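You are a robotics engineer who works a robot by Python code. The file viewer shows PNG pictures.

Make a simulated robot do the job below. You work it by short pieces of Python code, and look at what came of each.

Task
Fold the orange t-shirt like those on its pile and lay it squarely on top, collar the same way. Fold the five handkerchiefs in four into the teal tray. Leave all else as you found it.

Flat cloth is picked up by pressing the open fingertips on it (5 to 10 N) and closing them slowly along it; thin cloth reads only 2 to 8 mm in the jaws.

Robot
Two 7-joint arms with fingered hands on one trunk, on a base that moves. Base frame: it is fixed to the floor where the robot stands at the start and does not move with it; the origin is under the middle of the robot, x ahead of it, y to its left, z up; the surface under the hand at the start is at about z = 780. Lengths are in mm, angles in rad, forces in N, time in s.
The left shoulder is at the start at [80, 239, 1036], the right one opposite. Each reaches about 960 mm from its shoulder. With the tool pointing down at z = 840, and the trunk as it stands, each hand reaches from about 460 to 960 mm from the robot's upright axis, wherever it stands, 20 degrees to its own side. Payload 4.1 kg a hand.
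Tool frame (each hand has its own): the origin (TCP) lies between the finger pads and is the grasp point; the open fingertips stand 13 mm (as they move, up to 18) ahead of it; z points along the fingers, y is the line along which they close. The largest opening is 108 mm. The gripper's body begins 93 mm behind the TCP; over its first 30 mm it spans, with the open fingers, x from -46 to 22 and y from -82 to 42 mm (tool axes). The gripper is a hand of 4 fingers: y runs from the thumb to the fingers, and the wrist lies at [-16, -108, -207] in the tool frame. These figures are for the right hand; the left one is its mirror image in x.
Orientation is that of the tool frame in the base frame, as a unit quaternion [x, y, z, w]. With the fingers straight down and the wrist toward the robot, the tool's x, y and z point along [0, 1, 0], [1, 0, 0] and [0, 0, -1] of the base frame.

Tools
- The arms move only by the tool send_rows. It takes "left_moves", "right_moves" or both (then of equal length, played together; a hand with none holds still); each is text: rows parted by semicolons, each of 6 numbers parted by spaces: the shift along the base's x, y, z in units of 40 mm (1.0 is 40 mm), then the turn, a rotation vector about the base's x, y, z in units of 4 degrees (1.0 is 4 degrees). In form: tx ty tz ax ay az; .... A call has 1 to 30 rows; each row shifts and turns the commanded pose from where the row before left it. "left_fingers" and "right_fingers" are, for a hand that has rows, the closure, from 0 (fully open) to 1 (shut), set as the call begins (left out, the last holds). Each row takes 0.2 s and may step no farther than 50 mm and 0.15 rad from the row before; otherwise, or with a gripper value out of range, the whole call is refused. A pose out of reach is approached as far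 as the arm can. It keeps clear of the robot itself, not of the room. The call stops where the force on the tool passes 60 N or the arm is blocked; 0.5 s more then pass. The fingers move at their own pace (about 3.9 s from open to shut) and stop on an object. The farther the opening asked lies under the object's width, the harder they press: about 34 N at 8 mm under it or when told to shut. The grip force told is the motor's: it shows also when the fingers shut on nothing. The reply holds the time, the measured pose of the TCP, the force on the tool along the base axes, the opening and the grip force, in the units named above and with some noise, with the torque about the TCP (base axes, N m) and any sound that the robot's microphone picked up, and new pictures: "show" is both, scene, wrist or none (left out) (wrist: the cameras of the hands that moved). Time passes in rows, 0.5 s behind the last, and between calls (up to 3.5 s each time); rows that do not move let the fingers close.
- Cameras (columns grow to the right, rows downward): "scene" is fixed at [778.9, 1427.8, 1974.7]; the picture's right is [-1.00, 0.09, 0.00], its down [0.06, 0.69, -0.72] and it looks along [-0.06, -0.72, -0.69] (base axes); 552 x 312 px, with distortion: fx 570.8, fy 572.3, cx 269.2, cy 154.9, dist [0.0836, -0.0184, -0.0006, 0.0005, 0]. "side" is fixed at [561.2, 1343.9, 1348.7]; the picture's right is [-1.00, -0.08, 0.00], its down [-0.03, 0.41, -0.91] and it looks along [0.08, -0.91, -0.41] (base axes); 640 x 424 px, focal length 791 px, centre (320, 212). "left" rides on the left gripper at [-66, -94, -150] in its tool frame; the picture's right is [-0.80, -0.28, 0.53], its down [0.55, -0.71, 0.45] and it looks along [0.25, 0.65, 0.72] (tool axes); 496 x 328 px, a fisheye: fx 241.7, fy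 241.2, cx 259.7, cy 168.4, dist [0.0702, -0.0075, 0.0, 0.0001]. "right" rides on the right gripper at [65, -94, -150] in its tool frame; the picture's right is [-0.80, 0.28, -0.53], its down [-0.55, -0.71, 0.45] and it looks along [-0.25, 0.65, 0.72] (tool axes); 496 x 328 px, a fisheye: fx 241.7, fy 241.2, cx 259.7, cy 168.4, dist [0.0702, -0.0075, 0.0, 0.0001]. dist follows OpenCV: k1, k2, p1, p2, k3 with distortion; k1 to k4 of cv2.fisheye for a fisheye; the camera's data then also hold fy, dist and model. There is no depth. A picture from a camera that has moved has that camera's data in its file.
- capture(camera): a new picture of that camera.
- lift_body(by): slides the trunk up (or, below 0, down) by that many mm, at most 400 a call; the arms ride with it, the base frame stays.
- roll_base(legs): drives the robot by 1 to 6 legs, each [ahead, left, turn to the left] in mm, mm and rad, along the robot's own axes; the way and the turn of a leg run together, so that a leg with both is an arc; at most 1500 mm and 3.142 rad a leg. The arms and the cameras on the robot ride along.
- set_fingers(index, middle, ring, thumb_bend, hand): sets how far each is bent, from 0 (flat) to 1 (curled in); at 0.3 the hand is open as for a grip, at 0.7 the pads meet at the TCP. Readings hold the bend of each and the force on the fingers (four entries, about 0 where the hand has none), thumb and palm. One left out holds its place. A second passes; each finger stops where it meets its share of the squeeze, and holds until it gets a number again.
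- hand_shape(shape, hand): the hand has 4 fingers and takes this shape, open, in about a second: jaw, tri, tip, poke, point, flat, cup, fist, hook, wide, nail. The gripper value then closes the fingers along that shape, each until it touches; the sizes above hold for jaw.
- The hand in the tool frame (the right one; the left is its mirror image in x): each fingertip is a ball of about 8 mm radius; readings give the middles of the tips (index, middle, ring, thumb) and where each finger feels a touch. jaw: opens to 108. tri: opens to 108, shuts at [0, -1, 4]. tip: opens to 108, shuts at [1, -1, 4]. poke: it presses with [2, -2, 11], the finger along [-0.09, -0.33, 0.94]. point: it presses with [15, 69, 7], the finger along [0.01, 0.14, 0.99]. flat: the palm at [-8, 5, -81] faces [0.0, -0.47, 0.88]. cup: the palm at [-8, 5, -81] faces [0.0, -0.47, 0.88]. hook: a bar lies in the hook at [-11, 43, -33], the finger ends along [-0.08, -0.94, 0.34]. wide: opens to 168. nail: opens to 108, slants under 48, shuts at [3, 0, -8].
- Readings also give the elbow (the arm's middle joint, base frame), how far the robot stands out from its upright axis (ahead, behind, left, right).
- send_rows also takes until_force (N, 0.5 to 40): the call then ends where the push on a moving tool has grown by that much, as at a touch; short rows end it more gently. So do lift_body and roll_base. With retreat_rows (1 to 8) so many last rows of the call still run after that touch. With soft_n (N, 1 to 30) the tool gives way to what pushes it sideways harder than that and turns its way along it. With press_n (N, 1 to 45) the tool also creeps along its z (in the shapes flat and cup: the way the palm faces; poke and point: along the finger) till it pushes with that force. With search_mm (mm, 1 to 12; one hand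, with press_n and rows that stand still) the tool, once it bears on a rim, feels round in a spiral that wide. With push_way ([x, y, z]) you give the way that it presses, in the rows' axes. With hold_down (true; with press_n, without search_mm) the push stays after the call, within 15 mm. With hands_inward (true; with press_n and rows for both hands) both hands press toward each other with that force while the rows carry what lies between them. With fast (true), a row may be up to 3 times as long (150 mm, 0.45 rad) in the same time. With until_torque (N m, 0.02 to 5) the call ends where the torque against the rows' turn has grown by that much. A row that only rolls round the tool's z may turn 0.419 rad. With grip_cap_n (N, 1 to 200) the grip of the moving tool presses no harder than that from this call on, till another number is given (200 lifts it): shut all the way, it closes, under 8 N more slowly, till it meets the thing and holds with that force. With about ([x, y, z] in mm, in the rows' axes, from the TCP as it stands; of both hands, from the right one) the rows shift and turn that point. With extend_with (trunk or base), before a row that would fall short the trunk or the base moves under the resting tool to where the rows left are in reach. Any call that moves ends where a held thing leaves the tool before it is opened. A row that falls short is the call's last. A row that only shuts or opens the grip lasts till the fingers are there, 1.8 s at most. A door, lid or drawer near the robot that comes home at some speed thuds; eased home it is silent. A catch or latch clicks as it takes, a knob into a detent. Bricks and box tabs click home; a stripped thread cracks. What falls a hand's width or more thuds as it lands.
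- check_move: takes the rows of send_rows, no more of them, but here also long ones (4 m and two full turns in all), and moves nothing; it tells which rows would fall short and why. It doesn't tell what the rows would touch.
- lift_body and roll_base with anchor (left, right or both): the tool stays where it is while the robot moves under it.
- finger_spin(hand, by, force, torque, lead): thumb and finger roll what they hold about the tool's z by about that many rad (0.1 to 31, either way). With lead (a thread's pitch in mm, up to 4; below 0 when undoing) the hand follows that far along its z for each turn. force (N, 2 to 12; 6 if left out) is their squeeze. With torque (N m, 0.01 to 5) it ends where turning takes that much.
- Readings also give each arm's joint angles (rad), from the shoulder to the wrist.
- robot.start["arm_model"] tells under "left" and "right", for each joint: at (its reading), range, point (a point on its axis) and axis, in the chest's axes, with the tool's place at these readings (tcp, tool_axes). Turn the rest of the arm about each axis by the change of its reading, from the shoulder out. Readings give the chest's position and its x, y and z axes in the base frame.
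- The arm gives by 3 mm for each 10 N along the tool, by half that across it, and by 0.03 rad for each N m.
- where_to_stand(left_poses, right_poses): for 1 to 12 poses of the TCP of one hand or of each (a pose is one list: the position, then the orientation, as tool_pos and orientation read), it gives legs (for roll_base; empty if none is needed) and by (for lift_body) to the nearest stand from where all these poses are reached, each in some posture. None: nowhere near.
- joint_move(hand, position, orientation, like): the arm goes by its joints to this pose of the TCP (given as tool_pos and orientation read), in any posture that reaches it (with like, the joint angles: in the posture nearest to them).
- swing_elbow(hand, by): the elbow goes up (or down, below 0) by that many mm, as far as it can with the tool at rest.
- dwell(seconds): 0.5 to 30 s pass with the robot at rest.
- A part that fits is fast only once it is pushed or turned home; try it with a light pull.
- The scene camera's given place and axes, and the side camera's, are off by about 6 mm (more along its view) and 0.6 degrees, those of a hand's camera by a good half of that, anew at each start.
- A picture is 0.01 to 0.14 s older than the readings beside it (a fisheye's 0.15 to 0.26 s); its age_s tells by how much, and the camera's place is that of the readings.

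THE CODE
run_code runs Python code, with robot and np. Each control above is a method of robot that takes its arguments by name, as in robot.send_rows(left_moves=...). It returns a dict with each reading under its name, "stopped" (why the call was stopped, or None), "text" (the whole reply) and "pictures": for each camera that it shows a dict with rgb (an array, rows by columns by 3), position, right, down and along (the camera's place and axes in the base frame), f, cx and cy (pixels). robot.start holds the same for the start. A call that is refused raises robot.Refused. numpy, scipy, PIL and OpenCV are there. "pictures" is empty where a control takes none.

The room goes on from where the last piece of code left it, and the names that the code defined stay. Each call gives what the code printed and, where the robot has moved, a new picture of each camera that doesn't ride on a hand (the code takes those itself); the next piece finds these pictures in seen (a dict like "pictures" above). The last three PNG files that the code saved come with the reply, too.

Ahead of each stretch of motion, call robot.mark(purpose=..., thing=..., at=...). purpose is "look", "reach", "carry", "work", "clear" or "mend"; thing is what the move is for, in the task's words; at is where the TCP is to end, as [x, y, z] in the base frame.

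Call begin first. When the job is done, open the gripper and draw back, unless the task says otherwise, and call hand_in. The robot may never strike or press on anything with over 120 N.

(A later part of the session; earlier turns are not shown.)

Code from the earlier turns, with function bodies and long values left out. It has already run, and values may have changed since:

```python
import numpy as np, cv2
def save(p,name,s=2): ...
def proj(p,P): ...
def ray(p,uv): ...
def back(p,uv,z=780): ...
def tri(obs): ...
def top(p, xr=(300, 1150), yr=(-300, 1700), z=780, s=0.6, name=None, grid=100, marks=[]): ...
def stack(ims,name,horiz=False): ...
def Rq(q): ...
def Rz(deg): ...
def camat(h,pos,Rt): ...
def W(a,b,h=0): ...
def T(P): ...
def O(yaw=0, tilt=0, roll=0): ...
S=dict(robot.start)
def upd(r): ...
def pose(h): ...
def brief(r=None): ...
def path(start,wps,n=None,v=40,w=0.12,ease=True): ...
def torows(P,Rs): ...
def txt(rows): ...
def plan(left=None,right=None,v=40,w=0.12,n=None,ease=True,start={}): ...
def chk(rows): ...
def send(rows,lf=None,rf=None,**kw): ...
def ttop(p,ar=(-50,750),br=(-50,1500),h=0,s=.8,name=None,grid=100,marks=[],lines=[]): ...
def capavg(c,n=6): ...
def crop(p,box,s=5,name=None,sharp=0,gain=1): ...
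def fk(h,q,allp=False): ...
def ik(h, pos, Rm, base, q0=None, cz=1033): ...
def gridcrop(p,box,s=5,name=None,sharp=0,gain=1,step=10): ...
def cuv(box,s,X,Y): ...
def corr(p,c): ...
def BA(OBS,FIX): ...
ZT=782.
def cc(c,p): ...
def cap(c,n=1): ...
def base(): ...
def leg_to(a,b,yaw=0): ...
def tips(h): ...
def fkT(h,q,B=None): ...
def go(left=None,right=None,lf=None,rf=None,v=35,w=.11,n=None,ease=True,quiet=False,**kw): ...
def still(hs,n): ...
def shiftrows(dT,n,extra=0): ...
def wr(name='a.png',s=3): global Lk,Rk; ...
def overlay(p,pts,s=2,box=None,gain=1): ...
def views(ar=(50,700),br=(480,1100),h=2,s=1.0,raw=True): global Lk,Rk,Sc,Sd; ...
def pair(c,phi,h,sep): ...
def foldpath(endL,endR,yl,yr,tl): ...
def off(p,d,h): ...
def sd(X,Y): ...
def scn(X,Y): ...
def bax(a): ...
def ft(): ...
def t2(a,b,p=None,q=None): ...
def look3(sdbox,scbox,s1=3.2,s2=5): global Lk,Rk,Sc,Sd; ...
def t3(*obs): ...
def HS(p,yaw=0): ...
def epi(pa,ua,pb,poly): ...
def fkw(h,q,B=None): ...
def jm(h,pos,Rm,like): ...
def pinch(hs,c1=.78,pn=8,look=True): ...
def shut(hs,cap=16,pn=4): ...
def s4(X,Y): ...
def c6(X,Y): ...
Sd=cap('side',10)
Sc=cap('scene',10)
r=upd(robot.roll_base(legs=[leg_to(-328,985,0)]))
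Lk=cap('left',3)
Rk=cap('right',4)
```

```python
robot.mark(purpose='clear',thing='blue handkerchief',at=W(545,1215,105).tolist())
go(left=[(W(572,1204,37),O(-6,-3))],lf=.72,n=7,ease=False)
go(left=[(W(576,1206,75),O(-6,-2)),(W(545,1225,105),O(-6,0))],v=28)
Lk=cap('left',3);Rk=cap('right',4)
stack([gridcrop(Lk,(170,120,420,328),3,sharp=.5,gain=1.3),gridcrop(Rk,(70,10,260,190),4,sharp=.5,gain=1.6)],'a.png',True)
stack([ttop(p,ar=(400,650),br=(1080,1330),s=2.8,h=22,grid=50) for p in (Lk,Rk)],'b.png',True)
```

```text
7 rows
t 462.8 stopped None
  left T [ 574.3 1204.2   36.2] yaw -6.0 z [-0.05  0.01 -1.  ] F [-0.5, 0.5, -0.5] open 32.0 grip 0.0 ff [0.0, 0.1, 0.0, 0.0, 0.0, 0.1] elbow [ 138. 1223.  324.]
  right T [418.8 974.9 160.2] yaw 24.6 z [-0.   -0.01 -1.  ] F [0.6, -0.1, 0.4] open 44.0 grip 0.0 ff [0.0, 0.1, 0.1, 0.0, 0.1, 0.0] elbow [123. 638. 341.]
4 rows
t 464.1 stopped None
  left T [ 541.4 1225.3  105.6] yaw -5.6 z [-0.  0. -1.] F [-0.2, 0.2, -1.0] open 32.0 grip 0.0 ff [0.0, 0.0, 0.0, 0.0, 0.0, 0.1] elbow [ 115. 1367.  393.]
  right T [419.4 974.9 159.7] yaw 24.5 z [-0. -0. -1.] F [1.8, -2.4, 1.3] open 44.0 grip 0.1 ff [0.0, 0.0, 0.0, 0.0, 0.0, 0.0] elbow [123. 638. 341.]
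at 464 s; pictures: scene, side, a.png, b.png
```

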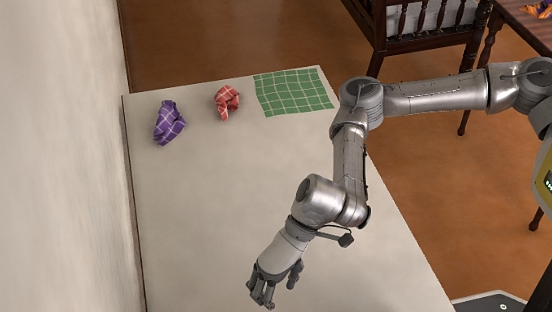

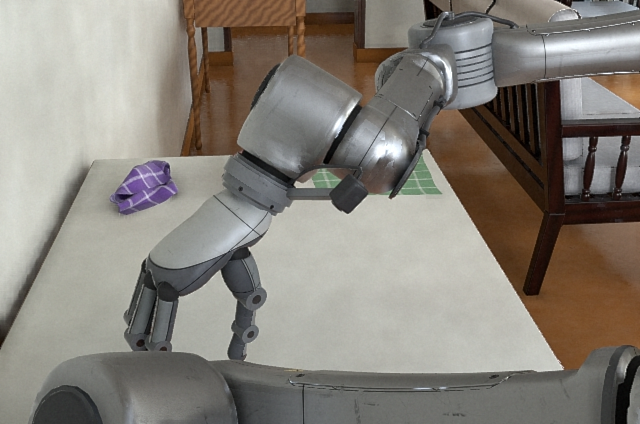

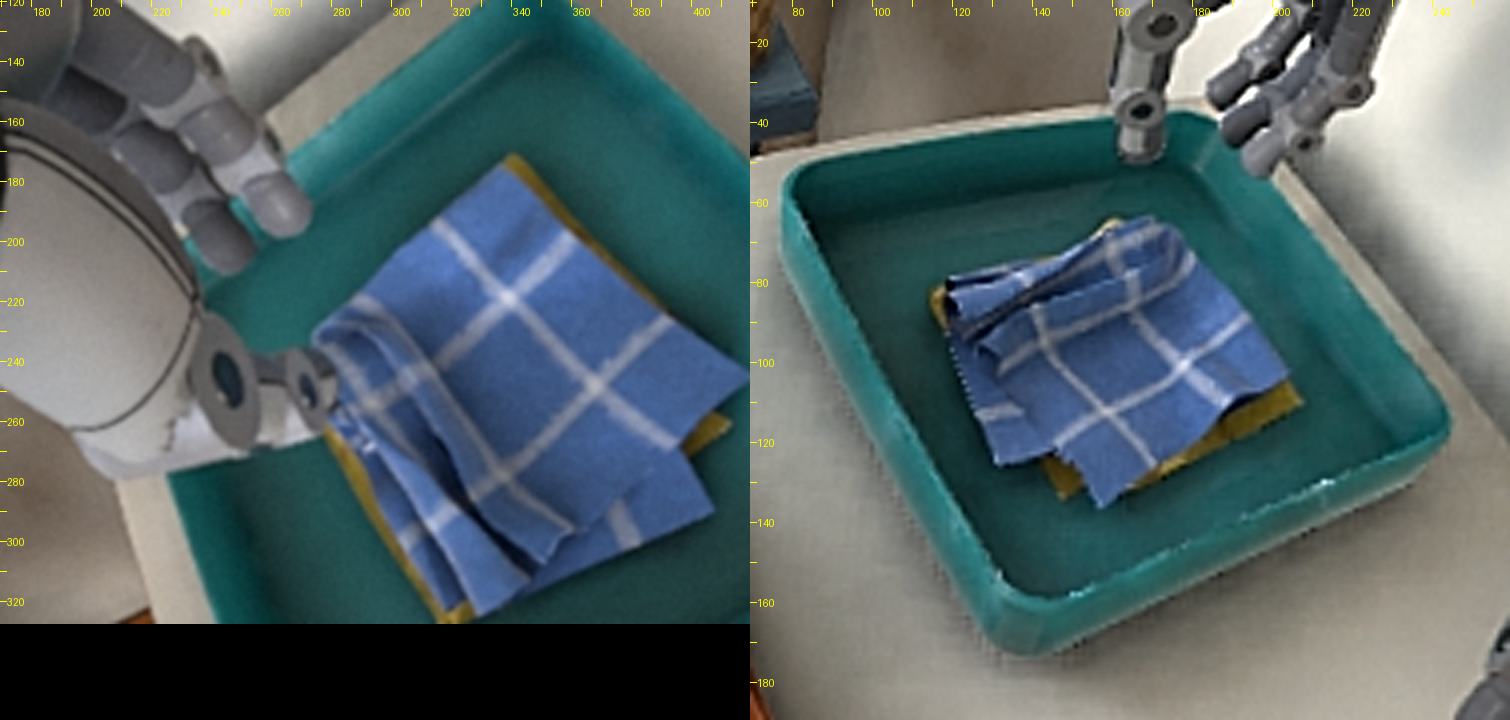

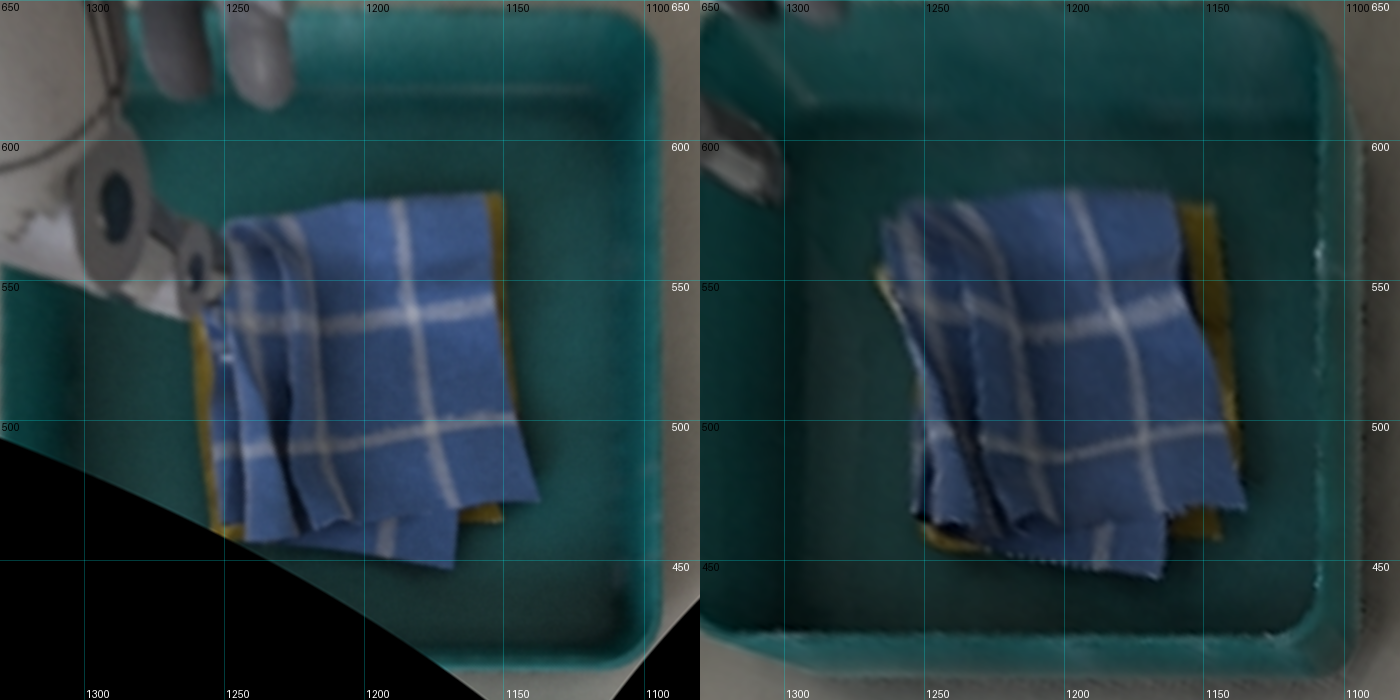

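```python
for n,a,b in [('A',(338,219),(177,101)),('B',(367,248),(158,112)),('C',(335,279),(143,96)),('D',(307,244),(165,86)),('topcorner',(419,246),(157,136)),('botcorner',(406,289),(130,125)),('farR',(338,173),(203,104)),('yelNR',(412,261),(146,134)),('yelFR',(339,171),(207,110)),('r1',(349,307),(125,96)),('r2',(328,323),(118,85)),('r2b',(346,312),(119,94)),('x',(313,294),(139,81))]:
    print(n,t2(a,b))
stack([gridcrop(Lk,(265,160,425,328),4.6,sharp=.7,gain=1.4),gridcrop(Rk,(105,55,215,145),7,sharp=.7,gain=1.8)],'a.png',True)
```

```text
A ([539.5, 1184.3, 16.9], 1.0)
B ([499.1, 1177.5, 13.3], 0.9)
C ([493.8, 1219.1, 8.6], 0.7)
D ([540.8, 1225.9, 10.3], 0.5)
topcorner ([471.6, 1138.3, 16.7], 0.1)
botcorner ([446.7, 1170.3, 15.7], 1.9)
farR ([573.4, 1156.6, 29.0], 2.9)
yelNR ([464.3, 1151.4, 8.0], 1.7)
yelFR ([586.6, 1152.5, 11.5], 1.4)
r1 ([461.5, 1219.5, 19.9], 0.8)
r2 ([458.8, 1242.0, 22.9], 0.1)
r2b ([457.2, 1226.0, 18.2], 3.2)
x ([490.8, 1239.1, 25.6], 2.9)
at 464 s; pictures: a.png
```

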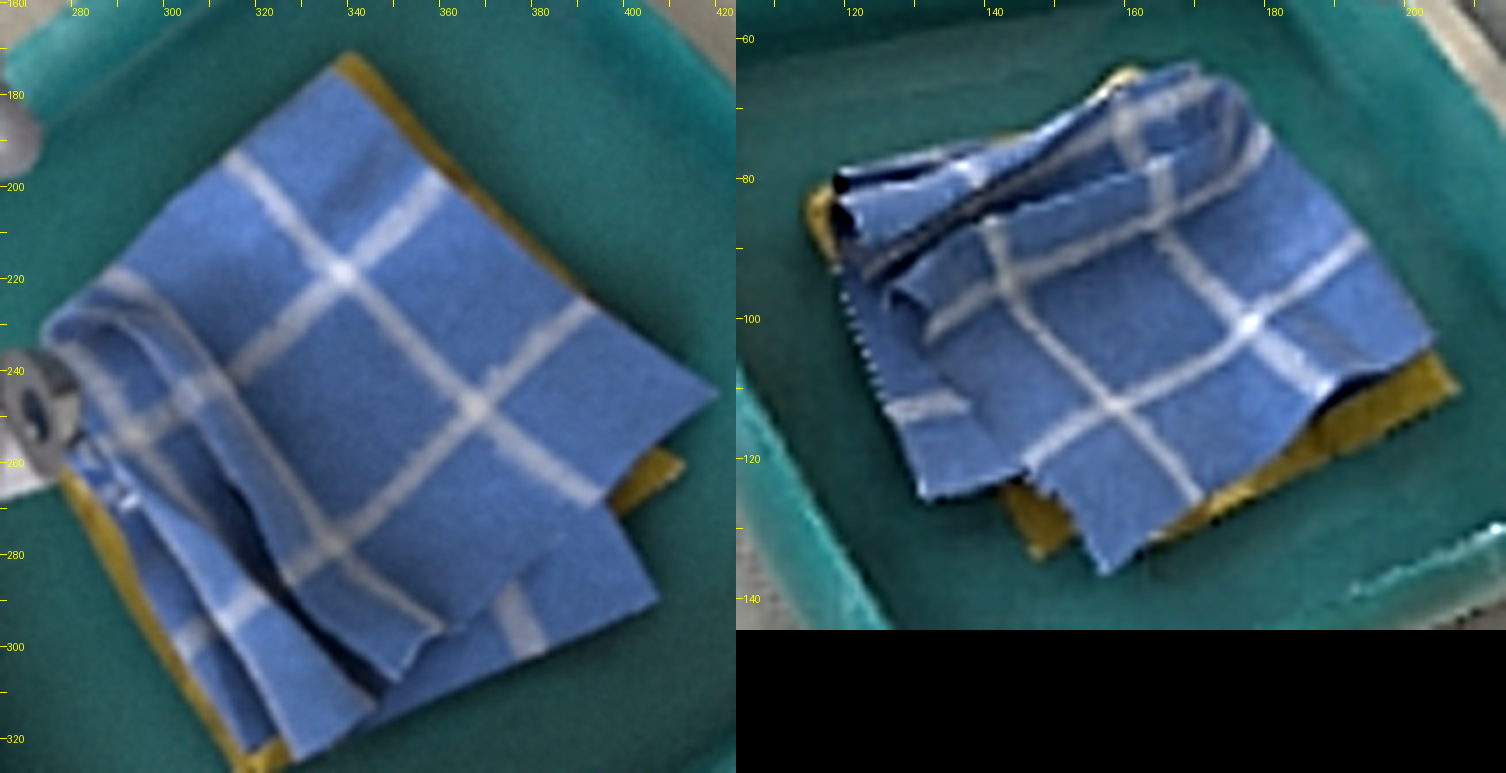

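```python
robot.mark(purpose='mend',thing='blue handkerchief',at=W(498,1262,24).tolist())
go(left=[(W(510,1175,65),O(-20,0)),(W(498,1178,36),O(-25,0)),(W(498,1196,25),O(-25,0))],v=28)
go(left=[(W(498,1260,24),O(-25,0))],v=10,until_force=6)
Lk=cap('left',3);Rk=cap('right',4)
stack([gridcrop(Lk,(170,120,420,328),3,sharp=.5,gain=1.3),gridcrop(Rk,(70,10,260,190),4,sharp=.5,gain=1.6)],'a.png',True)
```

```text
6 rows
t 466.4 stopped None
  left T [ 498.6 1195.9   25.3] yaw -24.9 z [ 0. -0. -1.] F [0.3, -0.2, -1.0] open 32.0 grip 0.1 ff [0.0, 0.0, 0.0, 0.1, 0.0, 0.0] elbow [ 104. 1383.  355.]
  right T [419.  975.2 160.1] yaw 24.6 z [-0.   -0.01 -1.  ] F [1.9, -1.6, 0.2] open 44.0 grip 0.1 ff [0.1, 0.1, 0.0, 0.1, 0.1, 0.1] elbow [123. 638. 341.]
8 rows
t 469.5 stopped None
  left T [ 498.4 1260.    23.3] yaw -25.4 z [ 0. -0. -1.] F [1.2, 0.4, -0.1] open 32.0 grip 0.0 ff [0.0, 0.0, 0.1, 0.0, 0.1, 0.1] elbow [  92. 1407.  356.]
  right T [418.9 975.4 160.1] yaw 24.6 z [-0.   -0.01 -1.  ] F [2.1, -1.2, 0.3] open 44.0 grip 0.1 ff [0.1, 0.1, 0.0, 0.0, 0.1, 0.0] elbow [123. 638. 341.]
at 470 s; pictures: scene, side, a.png
```

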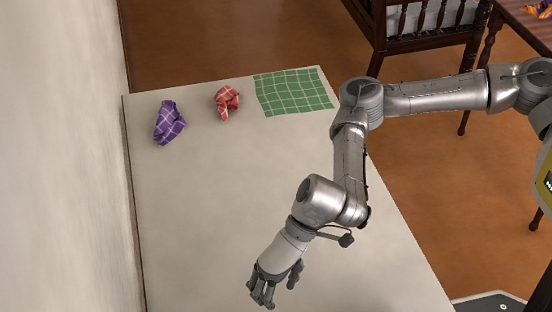

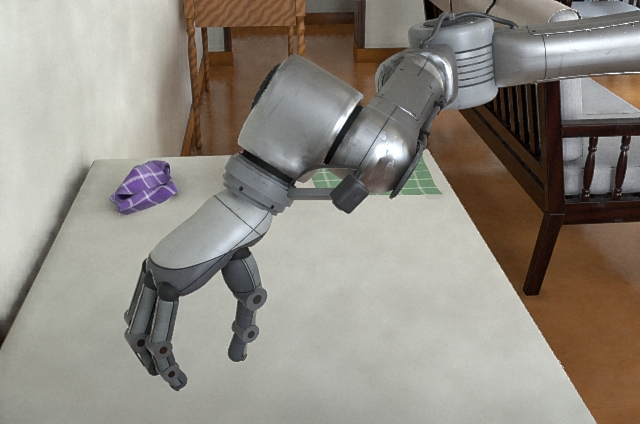

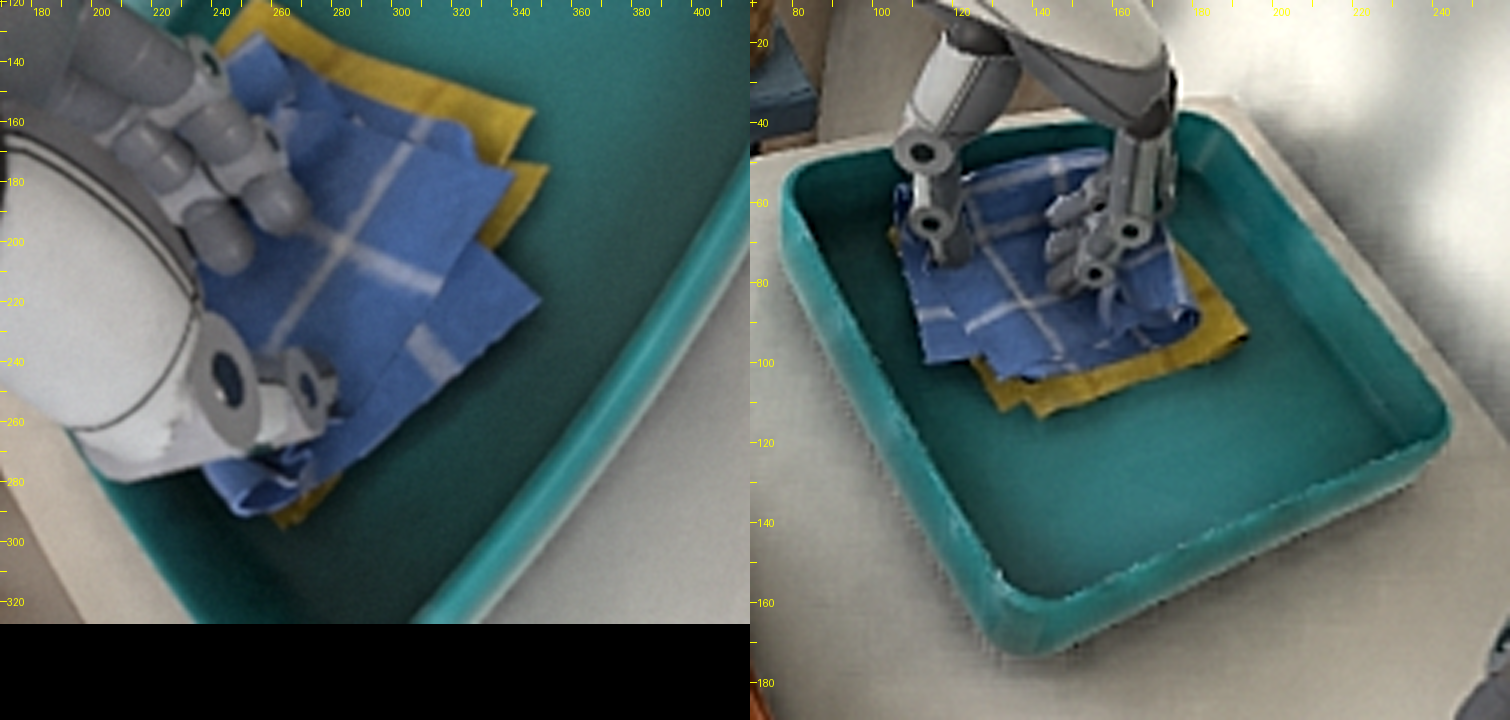

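```python
stack([ttop(p,ar=(400,650),br=(1100,1350),s=2.8,h=14,grid=50) for p in (Lk,Rk)],'b.png',True)
stack([gridcrop(Lk,(200,110,370,310),4,sharp=.7,gain=1.4),gridcrop(Rk,(90,30,205,125),7,sharp=.7,gain=1.8)],'a.png',True)
for n,a,b in [('topcorner',(340,177),(131,104)),('botcorner',(349,219),(113,100)),('yel1',(352,174),(131,112)),('yel2',(347,156),(141,114)),('yelFR',(252,121),(194,93))]:
    print(n,t2(a,b))
```

```text
topcorner ([463.8, 1203.5, 19.9], 1.4)
botcorner ([443.8, 1224.0, 14.5], 0.9)
yel1 ([461.2, 1195.3, 11.6], 1.6)
yel2 ([472.4, 1185.1, 13.4], 1.2)
yelFR ([581.9, 1192.5, 16.8], 1.7)
at 470 s; pictures: b.png, a.png
```

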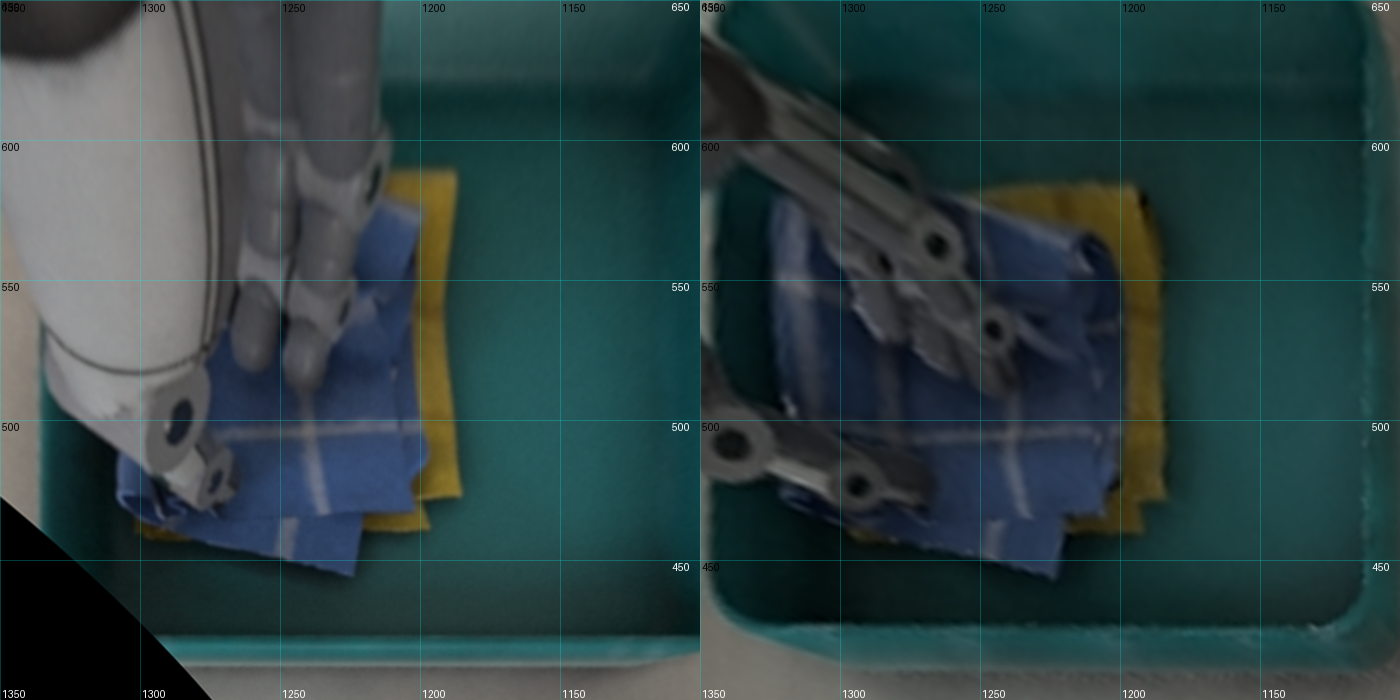

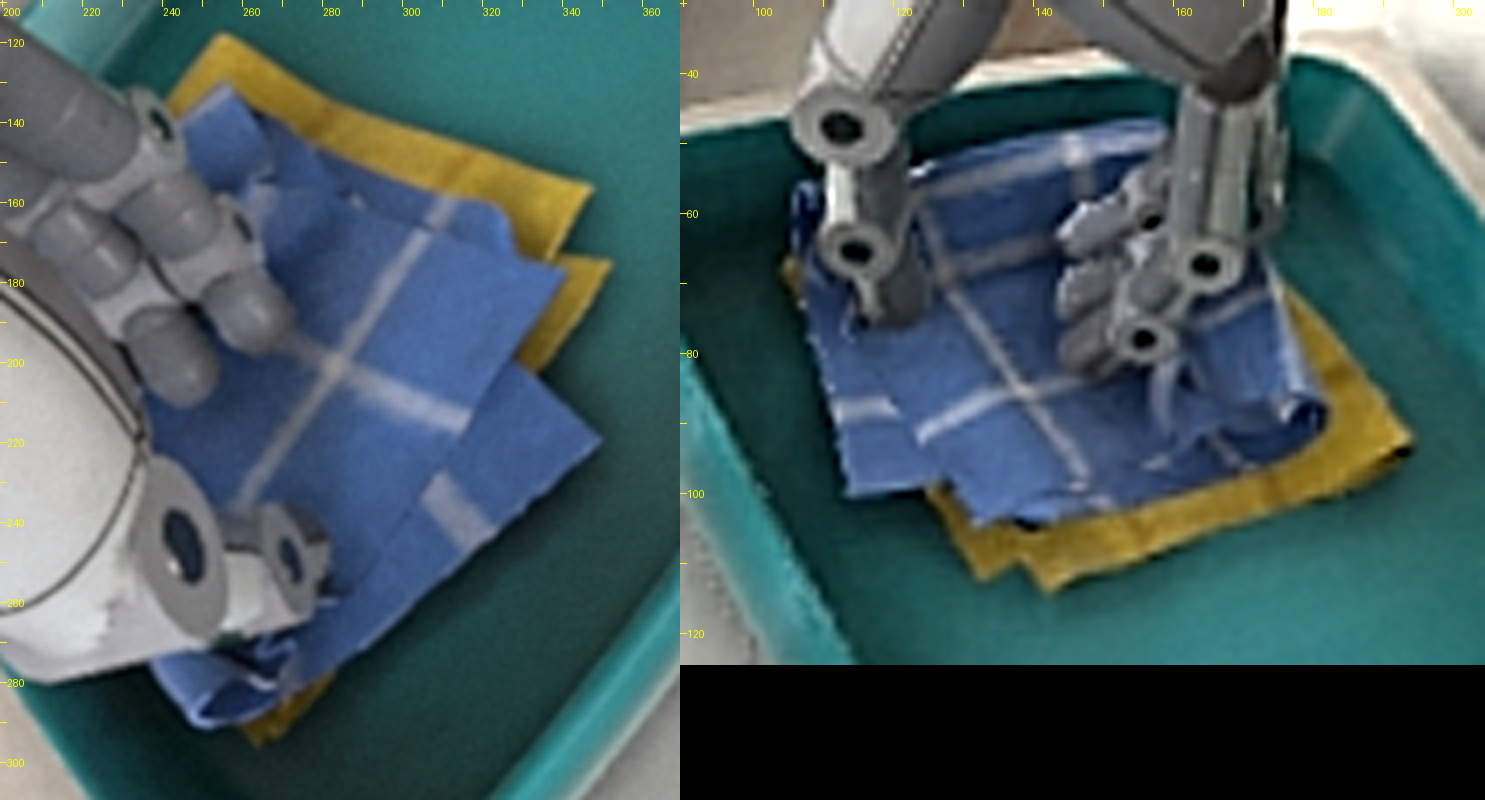

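```python
robot.mark(purpose='mend',thing='blue handkerchief',at=W(500,1215,20).tolist())
go(left=[(W(498,1260,19.5),O(-25,0))],n=2,until_force=5)
go(left=[(W(501,1216,19.5),O(-25,0))],v=10,until_force=6)
Lk=cap('left',3);Rk=cap('right',4)
stack([gridcrop(Lk,(170,100,420,328),3,sharp=.5,gain=1.3),gridcrop(Rk,(70,10,260,190),4,sharp=.5,gain=1.6)],'a.png',True)
stack([ttop(p,ar=(400,650),br=(1100,1350),s=2.8,h=14,grid=50) for p in (Lk,Rk)],'b.png',True)
```

```text
2 rows
t 470.3 stopped None
  left T [ 498.  1260.    21.2] yaw -24.9 z [ 0. -0. -1.] F [0.4, 2.2, 2.9] open 32.2 grip 0.1 ff [0.0, 0.0, 0.0, 0.0, 0.1, 0.0] elbow [  92. 1406.  354.]
  right T [418.7 975.2 160.4] yaw 24.4 z [-0.   -0.01 -1.  ] F [1.9, -1.3, 0.4] open 44.0 grip 0.0 ff [0.0, 0.0, 0.0, 0.1, 0.0, 0.0] elbow [123. 638. 341.]
6 rows
t 472.6 stopped None
  left T [ 500.7 1216.6   21. ] yaw -24.9 z [-0.    0.01 -1.  ] F [0.6, 3.9, 5.8] open 25.0 grip 0.8 ff [0.1, 0.0, 0.0, 0.0, 0.1, 0.0] elbow [ 103. 1385.  356.]
  right T [418.5 975.3 160.4] yaw 24.6 z [-0.   -0.01 -1.  ] F [1.8, -0.7, 0.0] open 44.0 grip 0.0 ff [0.1, 0.0, 0.1, 0.1, 0.1, 0.0] elbow [123. 638. 341.]
at 473 s; pictures: scene, side, a.png, b.png
```

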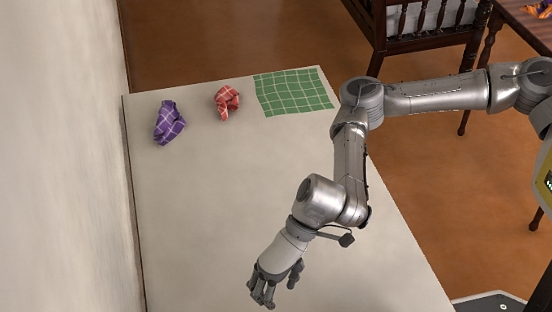

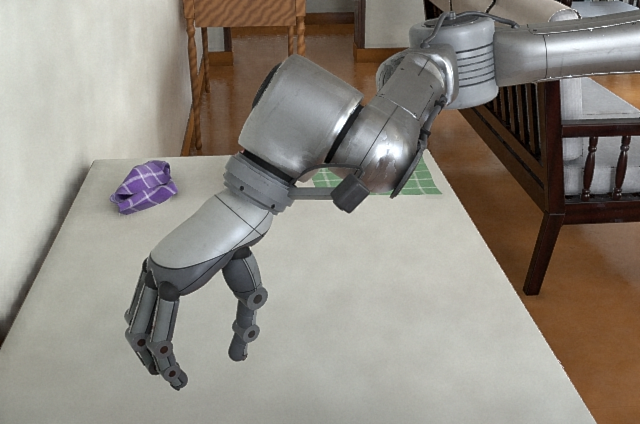

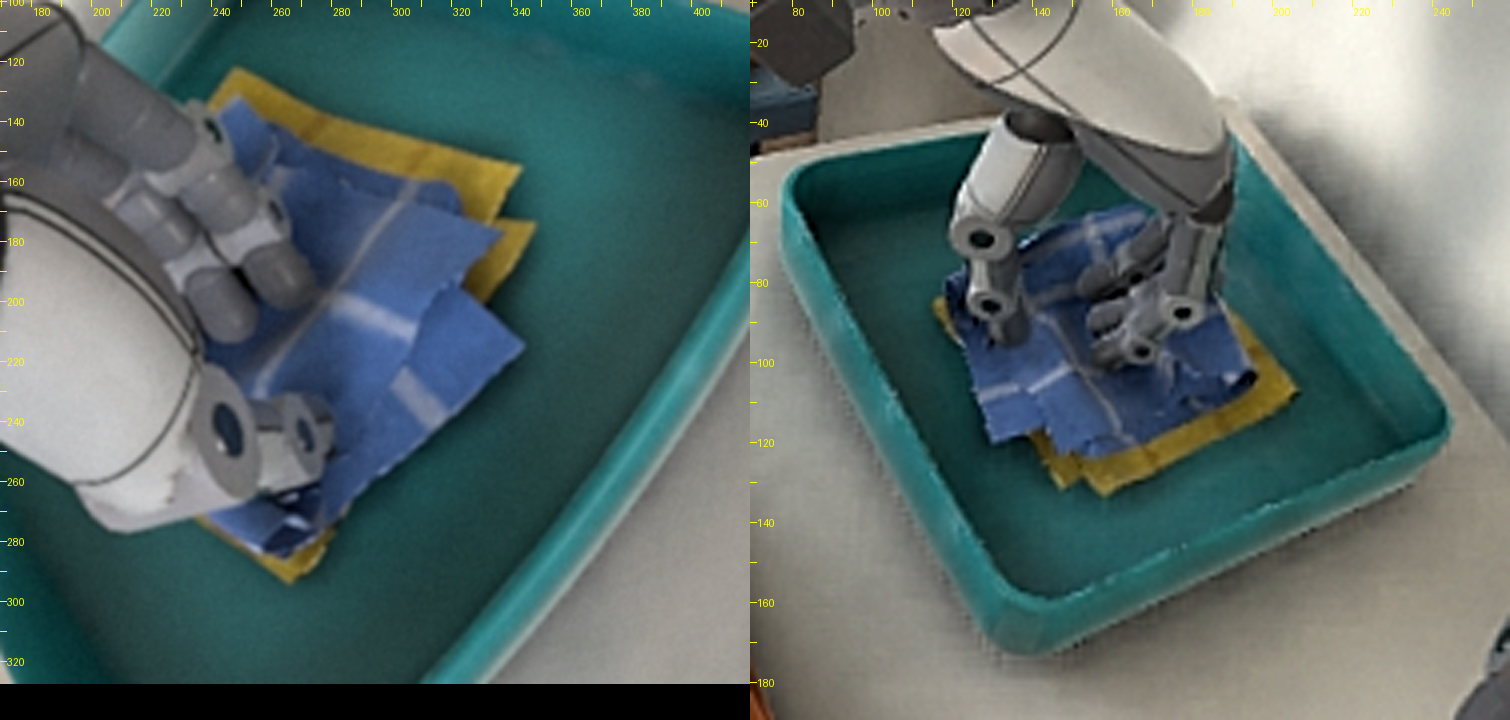

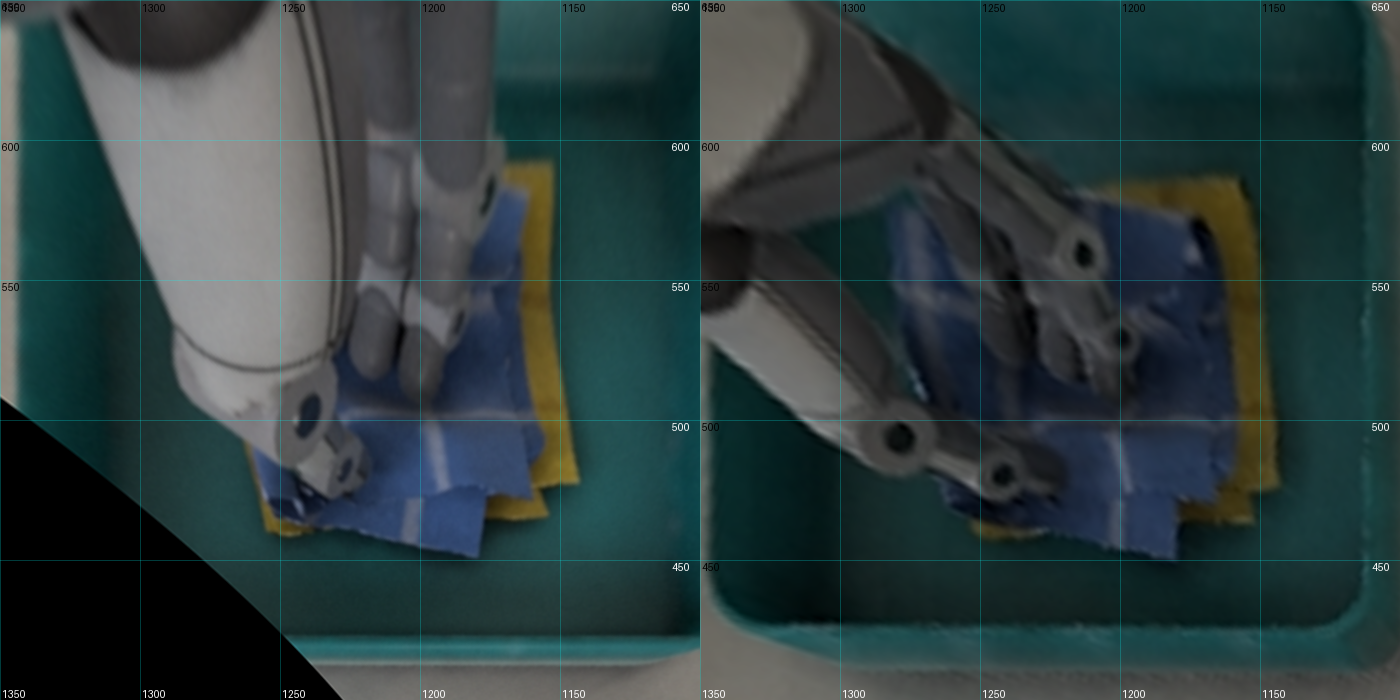

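```python
robot.mark(purpose='clear',thing='blue handkerchief',at=W(500,1225,120).tolist())
go(left=[(W(501,1216,60),O(-22,0)),(W(500,1228,120),O(-10,0))],v=28,lf=.6)
Lk=cap('left',3);Rk=cap('right',4)
stack([gridcrop(Lk,(220,120,420,328),3.6,sharp=.6,gain=1.3),gridcrop(Rk,(100,45,215,145),7,sharp=.7,gain=1.8)],'a.png',True)
stack([ttop(p,ar=(400,650),br=(1080,1330),s=2.8,h=18,grid=50) for p in (Lk,Rk)],'b.png',True)
```

```text
5 rows
t 474.1 stopped None
  left T [ 499.8 1227.7  116.7] yaw -10.1 z [ 0. -0. -1.] F [-0.2, -0.4, -1.2] open 41.5 grip 0.1 ff [0.1, 0.0, 0.0, 0.0, 0.1, 0.0] elbow [  92. 1410.  414.]
  right T [418.9 975.2 159.7] yaw 24.4 z [-0.   -0.01 -1.  ] F [2.1, -0.5, -1.7] open 44.0 grip 0.2 ff [0.0, 0.1, 0.1, 0.0, 0.0, 0.1] elbow [123. 638. 341.]
at 474 s; pictures: scene, side, a.png, b.png
```

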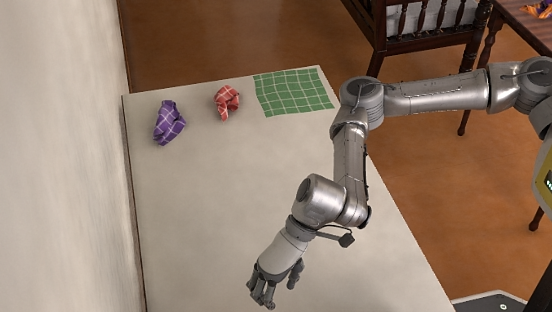

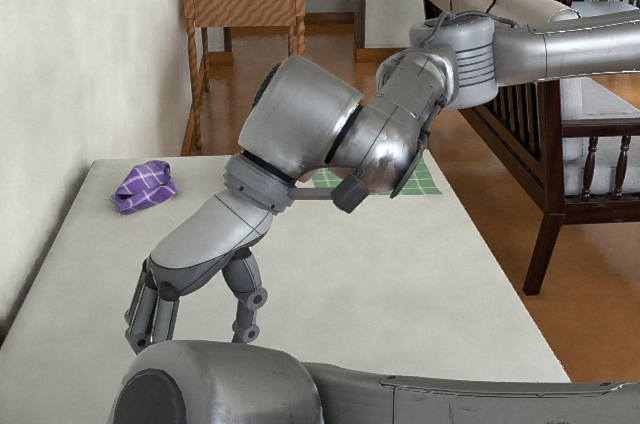

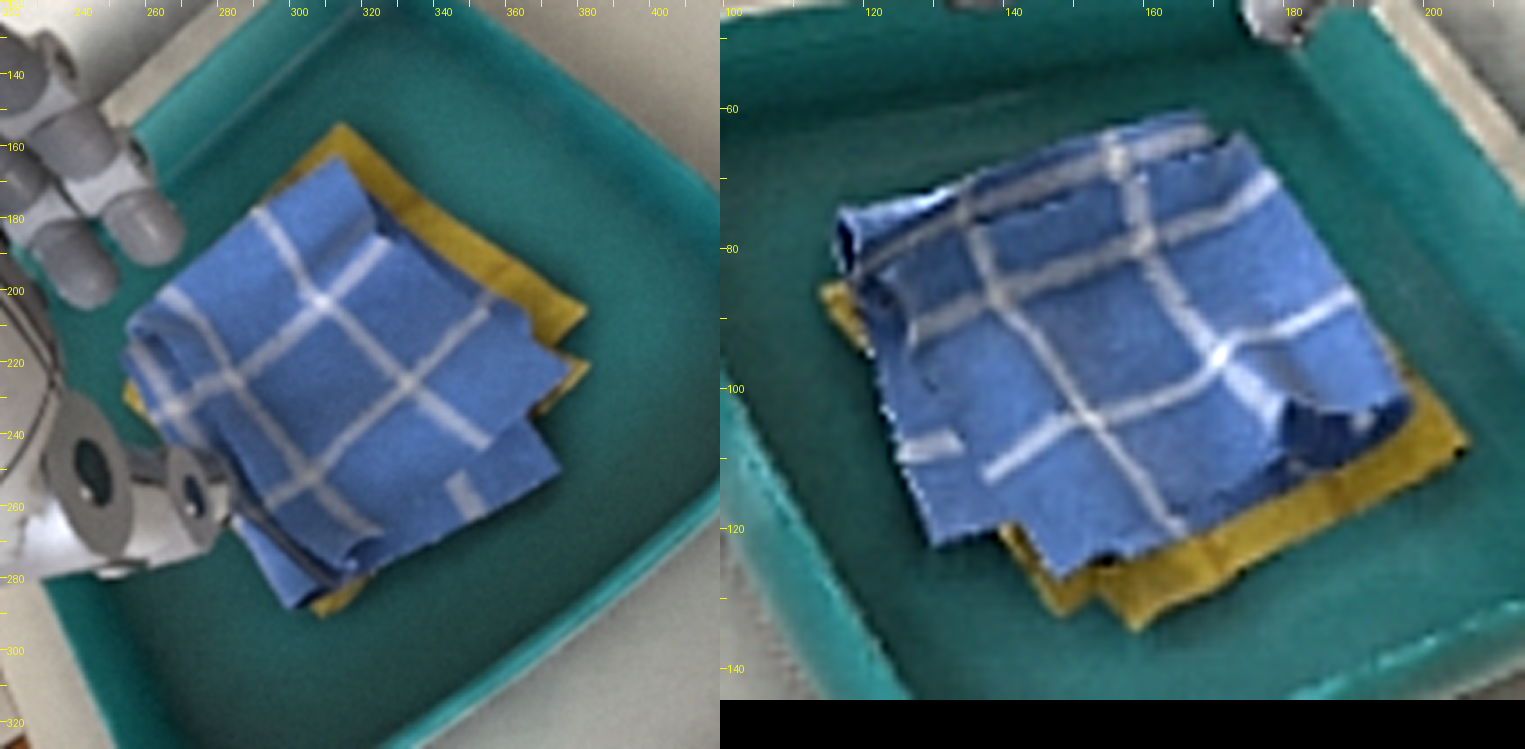

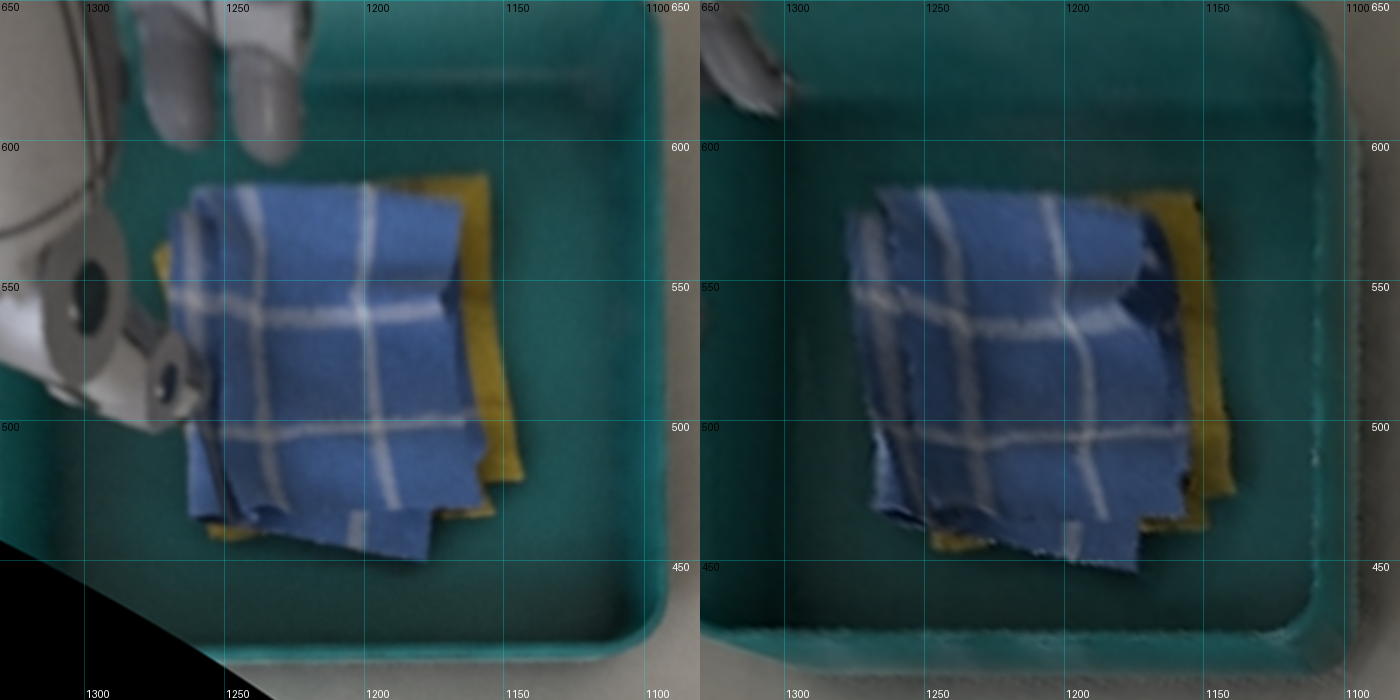

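```python
Sd=cap('side',6);Sc=cap('scene',6)
print([ (k,S[k]) for k in S if 'stand' in k or 'out' in k])
for n,p,uv in [('leg side',Sd,(530,293)),('leg2 side',Sd,(423,128)),('leg scene',Sc,(366,85))]:
    print(n,T(back(p,uv,0)).round())
stack([ttop(Sc,ar=(-30,700),br=(-50,400),s=1.5,h=1,grid=50)],'b.png',True)
crop(Sc,(300,0,552,312),3,'c.png')
print(T([0,0,ZT]))
```

```text
[('stands out', [900.0, 290.0, 510.0, 410.0]), ("left joints allow a turn about the tool's z of", [0.873, -1.571]), ('left hand out of reach, approached as far as the arm can', 'row 1'), ("right joints allow a turn about the tool's z of", [1.92, -1.396])]
leg side [-536. -691. -782.]
leg2 side [ -539. -2468.  -782.]
leg scene [-580. -782. -782.]
[-408.07415853  327.6423067     0.        ]
at 474 s; pictures: b.png, c.png
```

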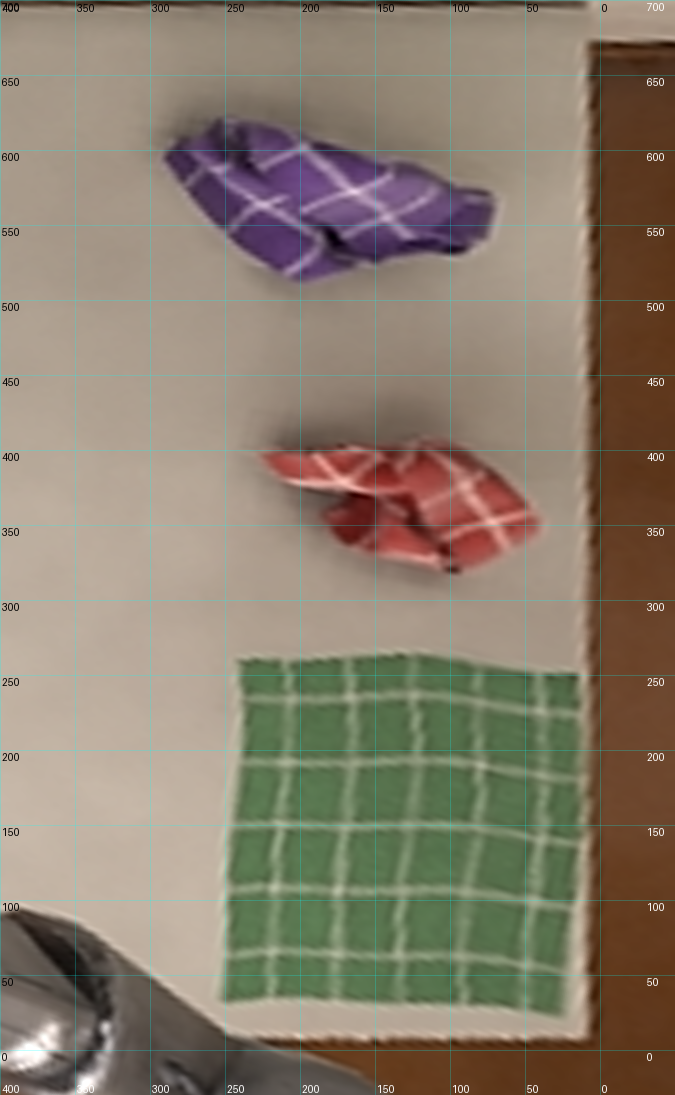

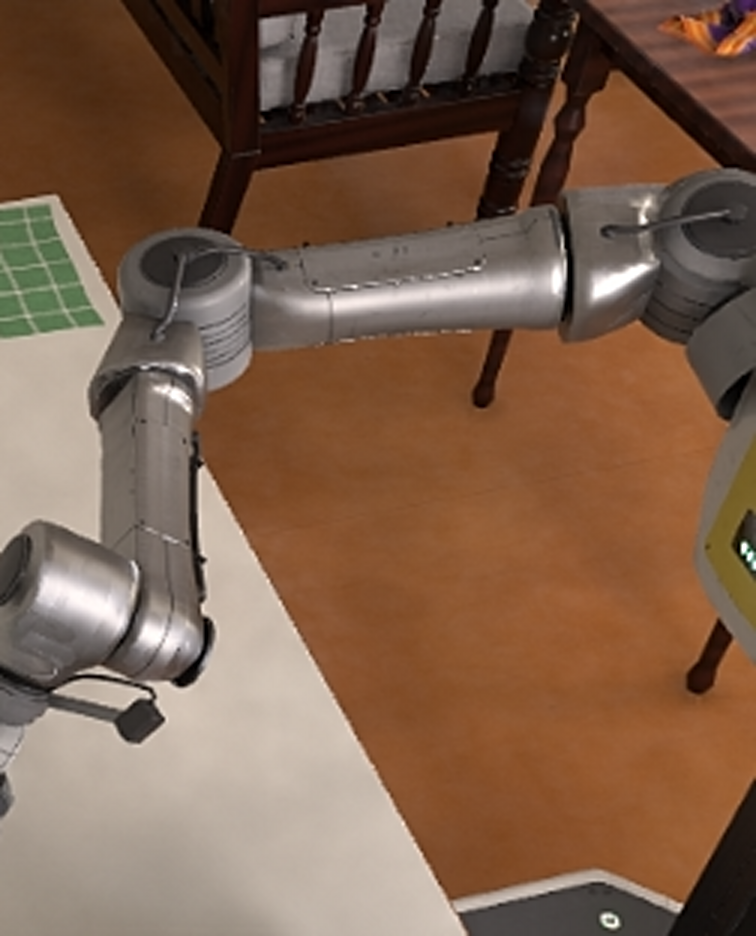

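```python
print(T(back(Sc,(461,133),0)).round(),T(back(Sc,(533,228),0)).round())
robot.mark(purpose='reach',thing='green handkerchief',at=W(146,220,14).tolist())
b0=base(); dB=np.array([b0[0]+440,b0[1]-300])
go(left=[(W(420,1120,140),O(-9,0)),(W(146+dB[0],220+dB[1],110),O(-9,-.3))],right=[(W(139+dB[0],48+dB[1],110),O(3,-.3))],lf=.58,rf=.58,v=42)
r=upd(robot.roll_base(legs=[leg_to(-440,300,0)])); brief(r); print(base())
views(ar=(-30,330),br=(-50,350),h=1,s=1.7)
```

```text
[-897. -279. -782.] [-894.  353. -782.]
12 rows
t 477.5 stopped None
  left T [254.4 900.2 109.9] yaw -9.0 z [-0.  0. -1.] F [0.5, 0.3, 0.3] open 44.5 grip 0.0 ff [0.0, 0.0, 0.1, 0.0, 0.0, 0.1] elbow [ 141. 1267.  395.]
  right T [248.3 729.2 109.6] yaw 3.1 z [-0.01  0.   -1.  ] F [0.9, -1.2, -0.1] open 46.0 grip 0.2 ff [0.0, 0.0, 0.1, 0.1, 0.1, 0.0] elbow [-47. 422. 330.]
t 481.4 stopped None
  left T [148.2 238.4 110.2] yaw -8.5 z [-0.  0. -1.] F [-0.1, 1.0, -0.7] open 44.5 grip 0.0 ff [0.0, 0.0, 0.0, 0.1, 0.0, 0.0] elbow [ 32. 604. 396.]
  right T [143.5  66.9 110.3] yaw 3.6 z [-0.01 -0.   -1.  ] F [1.1, -2.5, -1.1] open 46.0 grip 0.1 ff [0.1, 0.0, 0.0, 0.0, 0.0, 0.0] elbow [-149. -245.  330.]
(np.float64(-438.2140092280284), np.float64(318.5412408406445), np.float64(0.5413529738155702))
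at 481 s; pictures: scene, side, a.png, b.png
```

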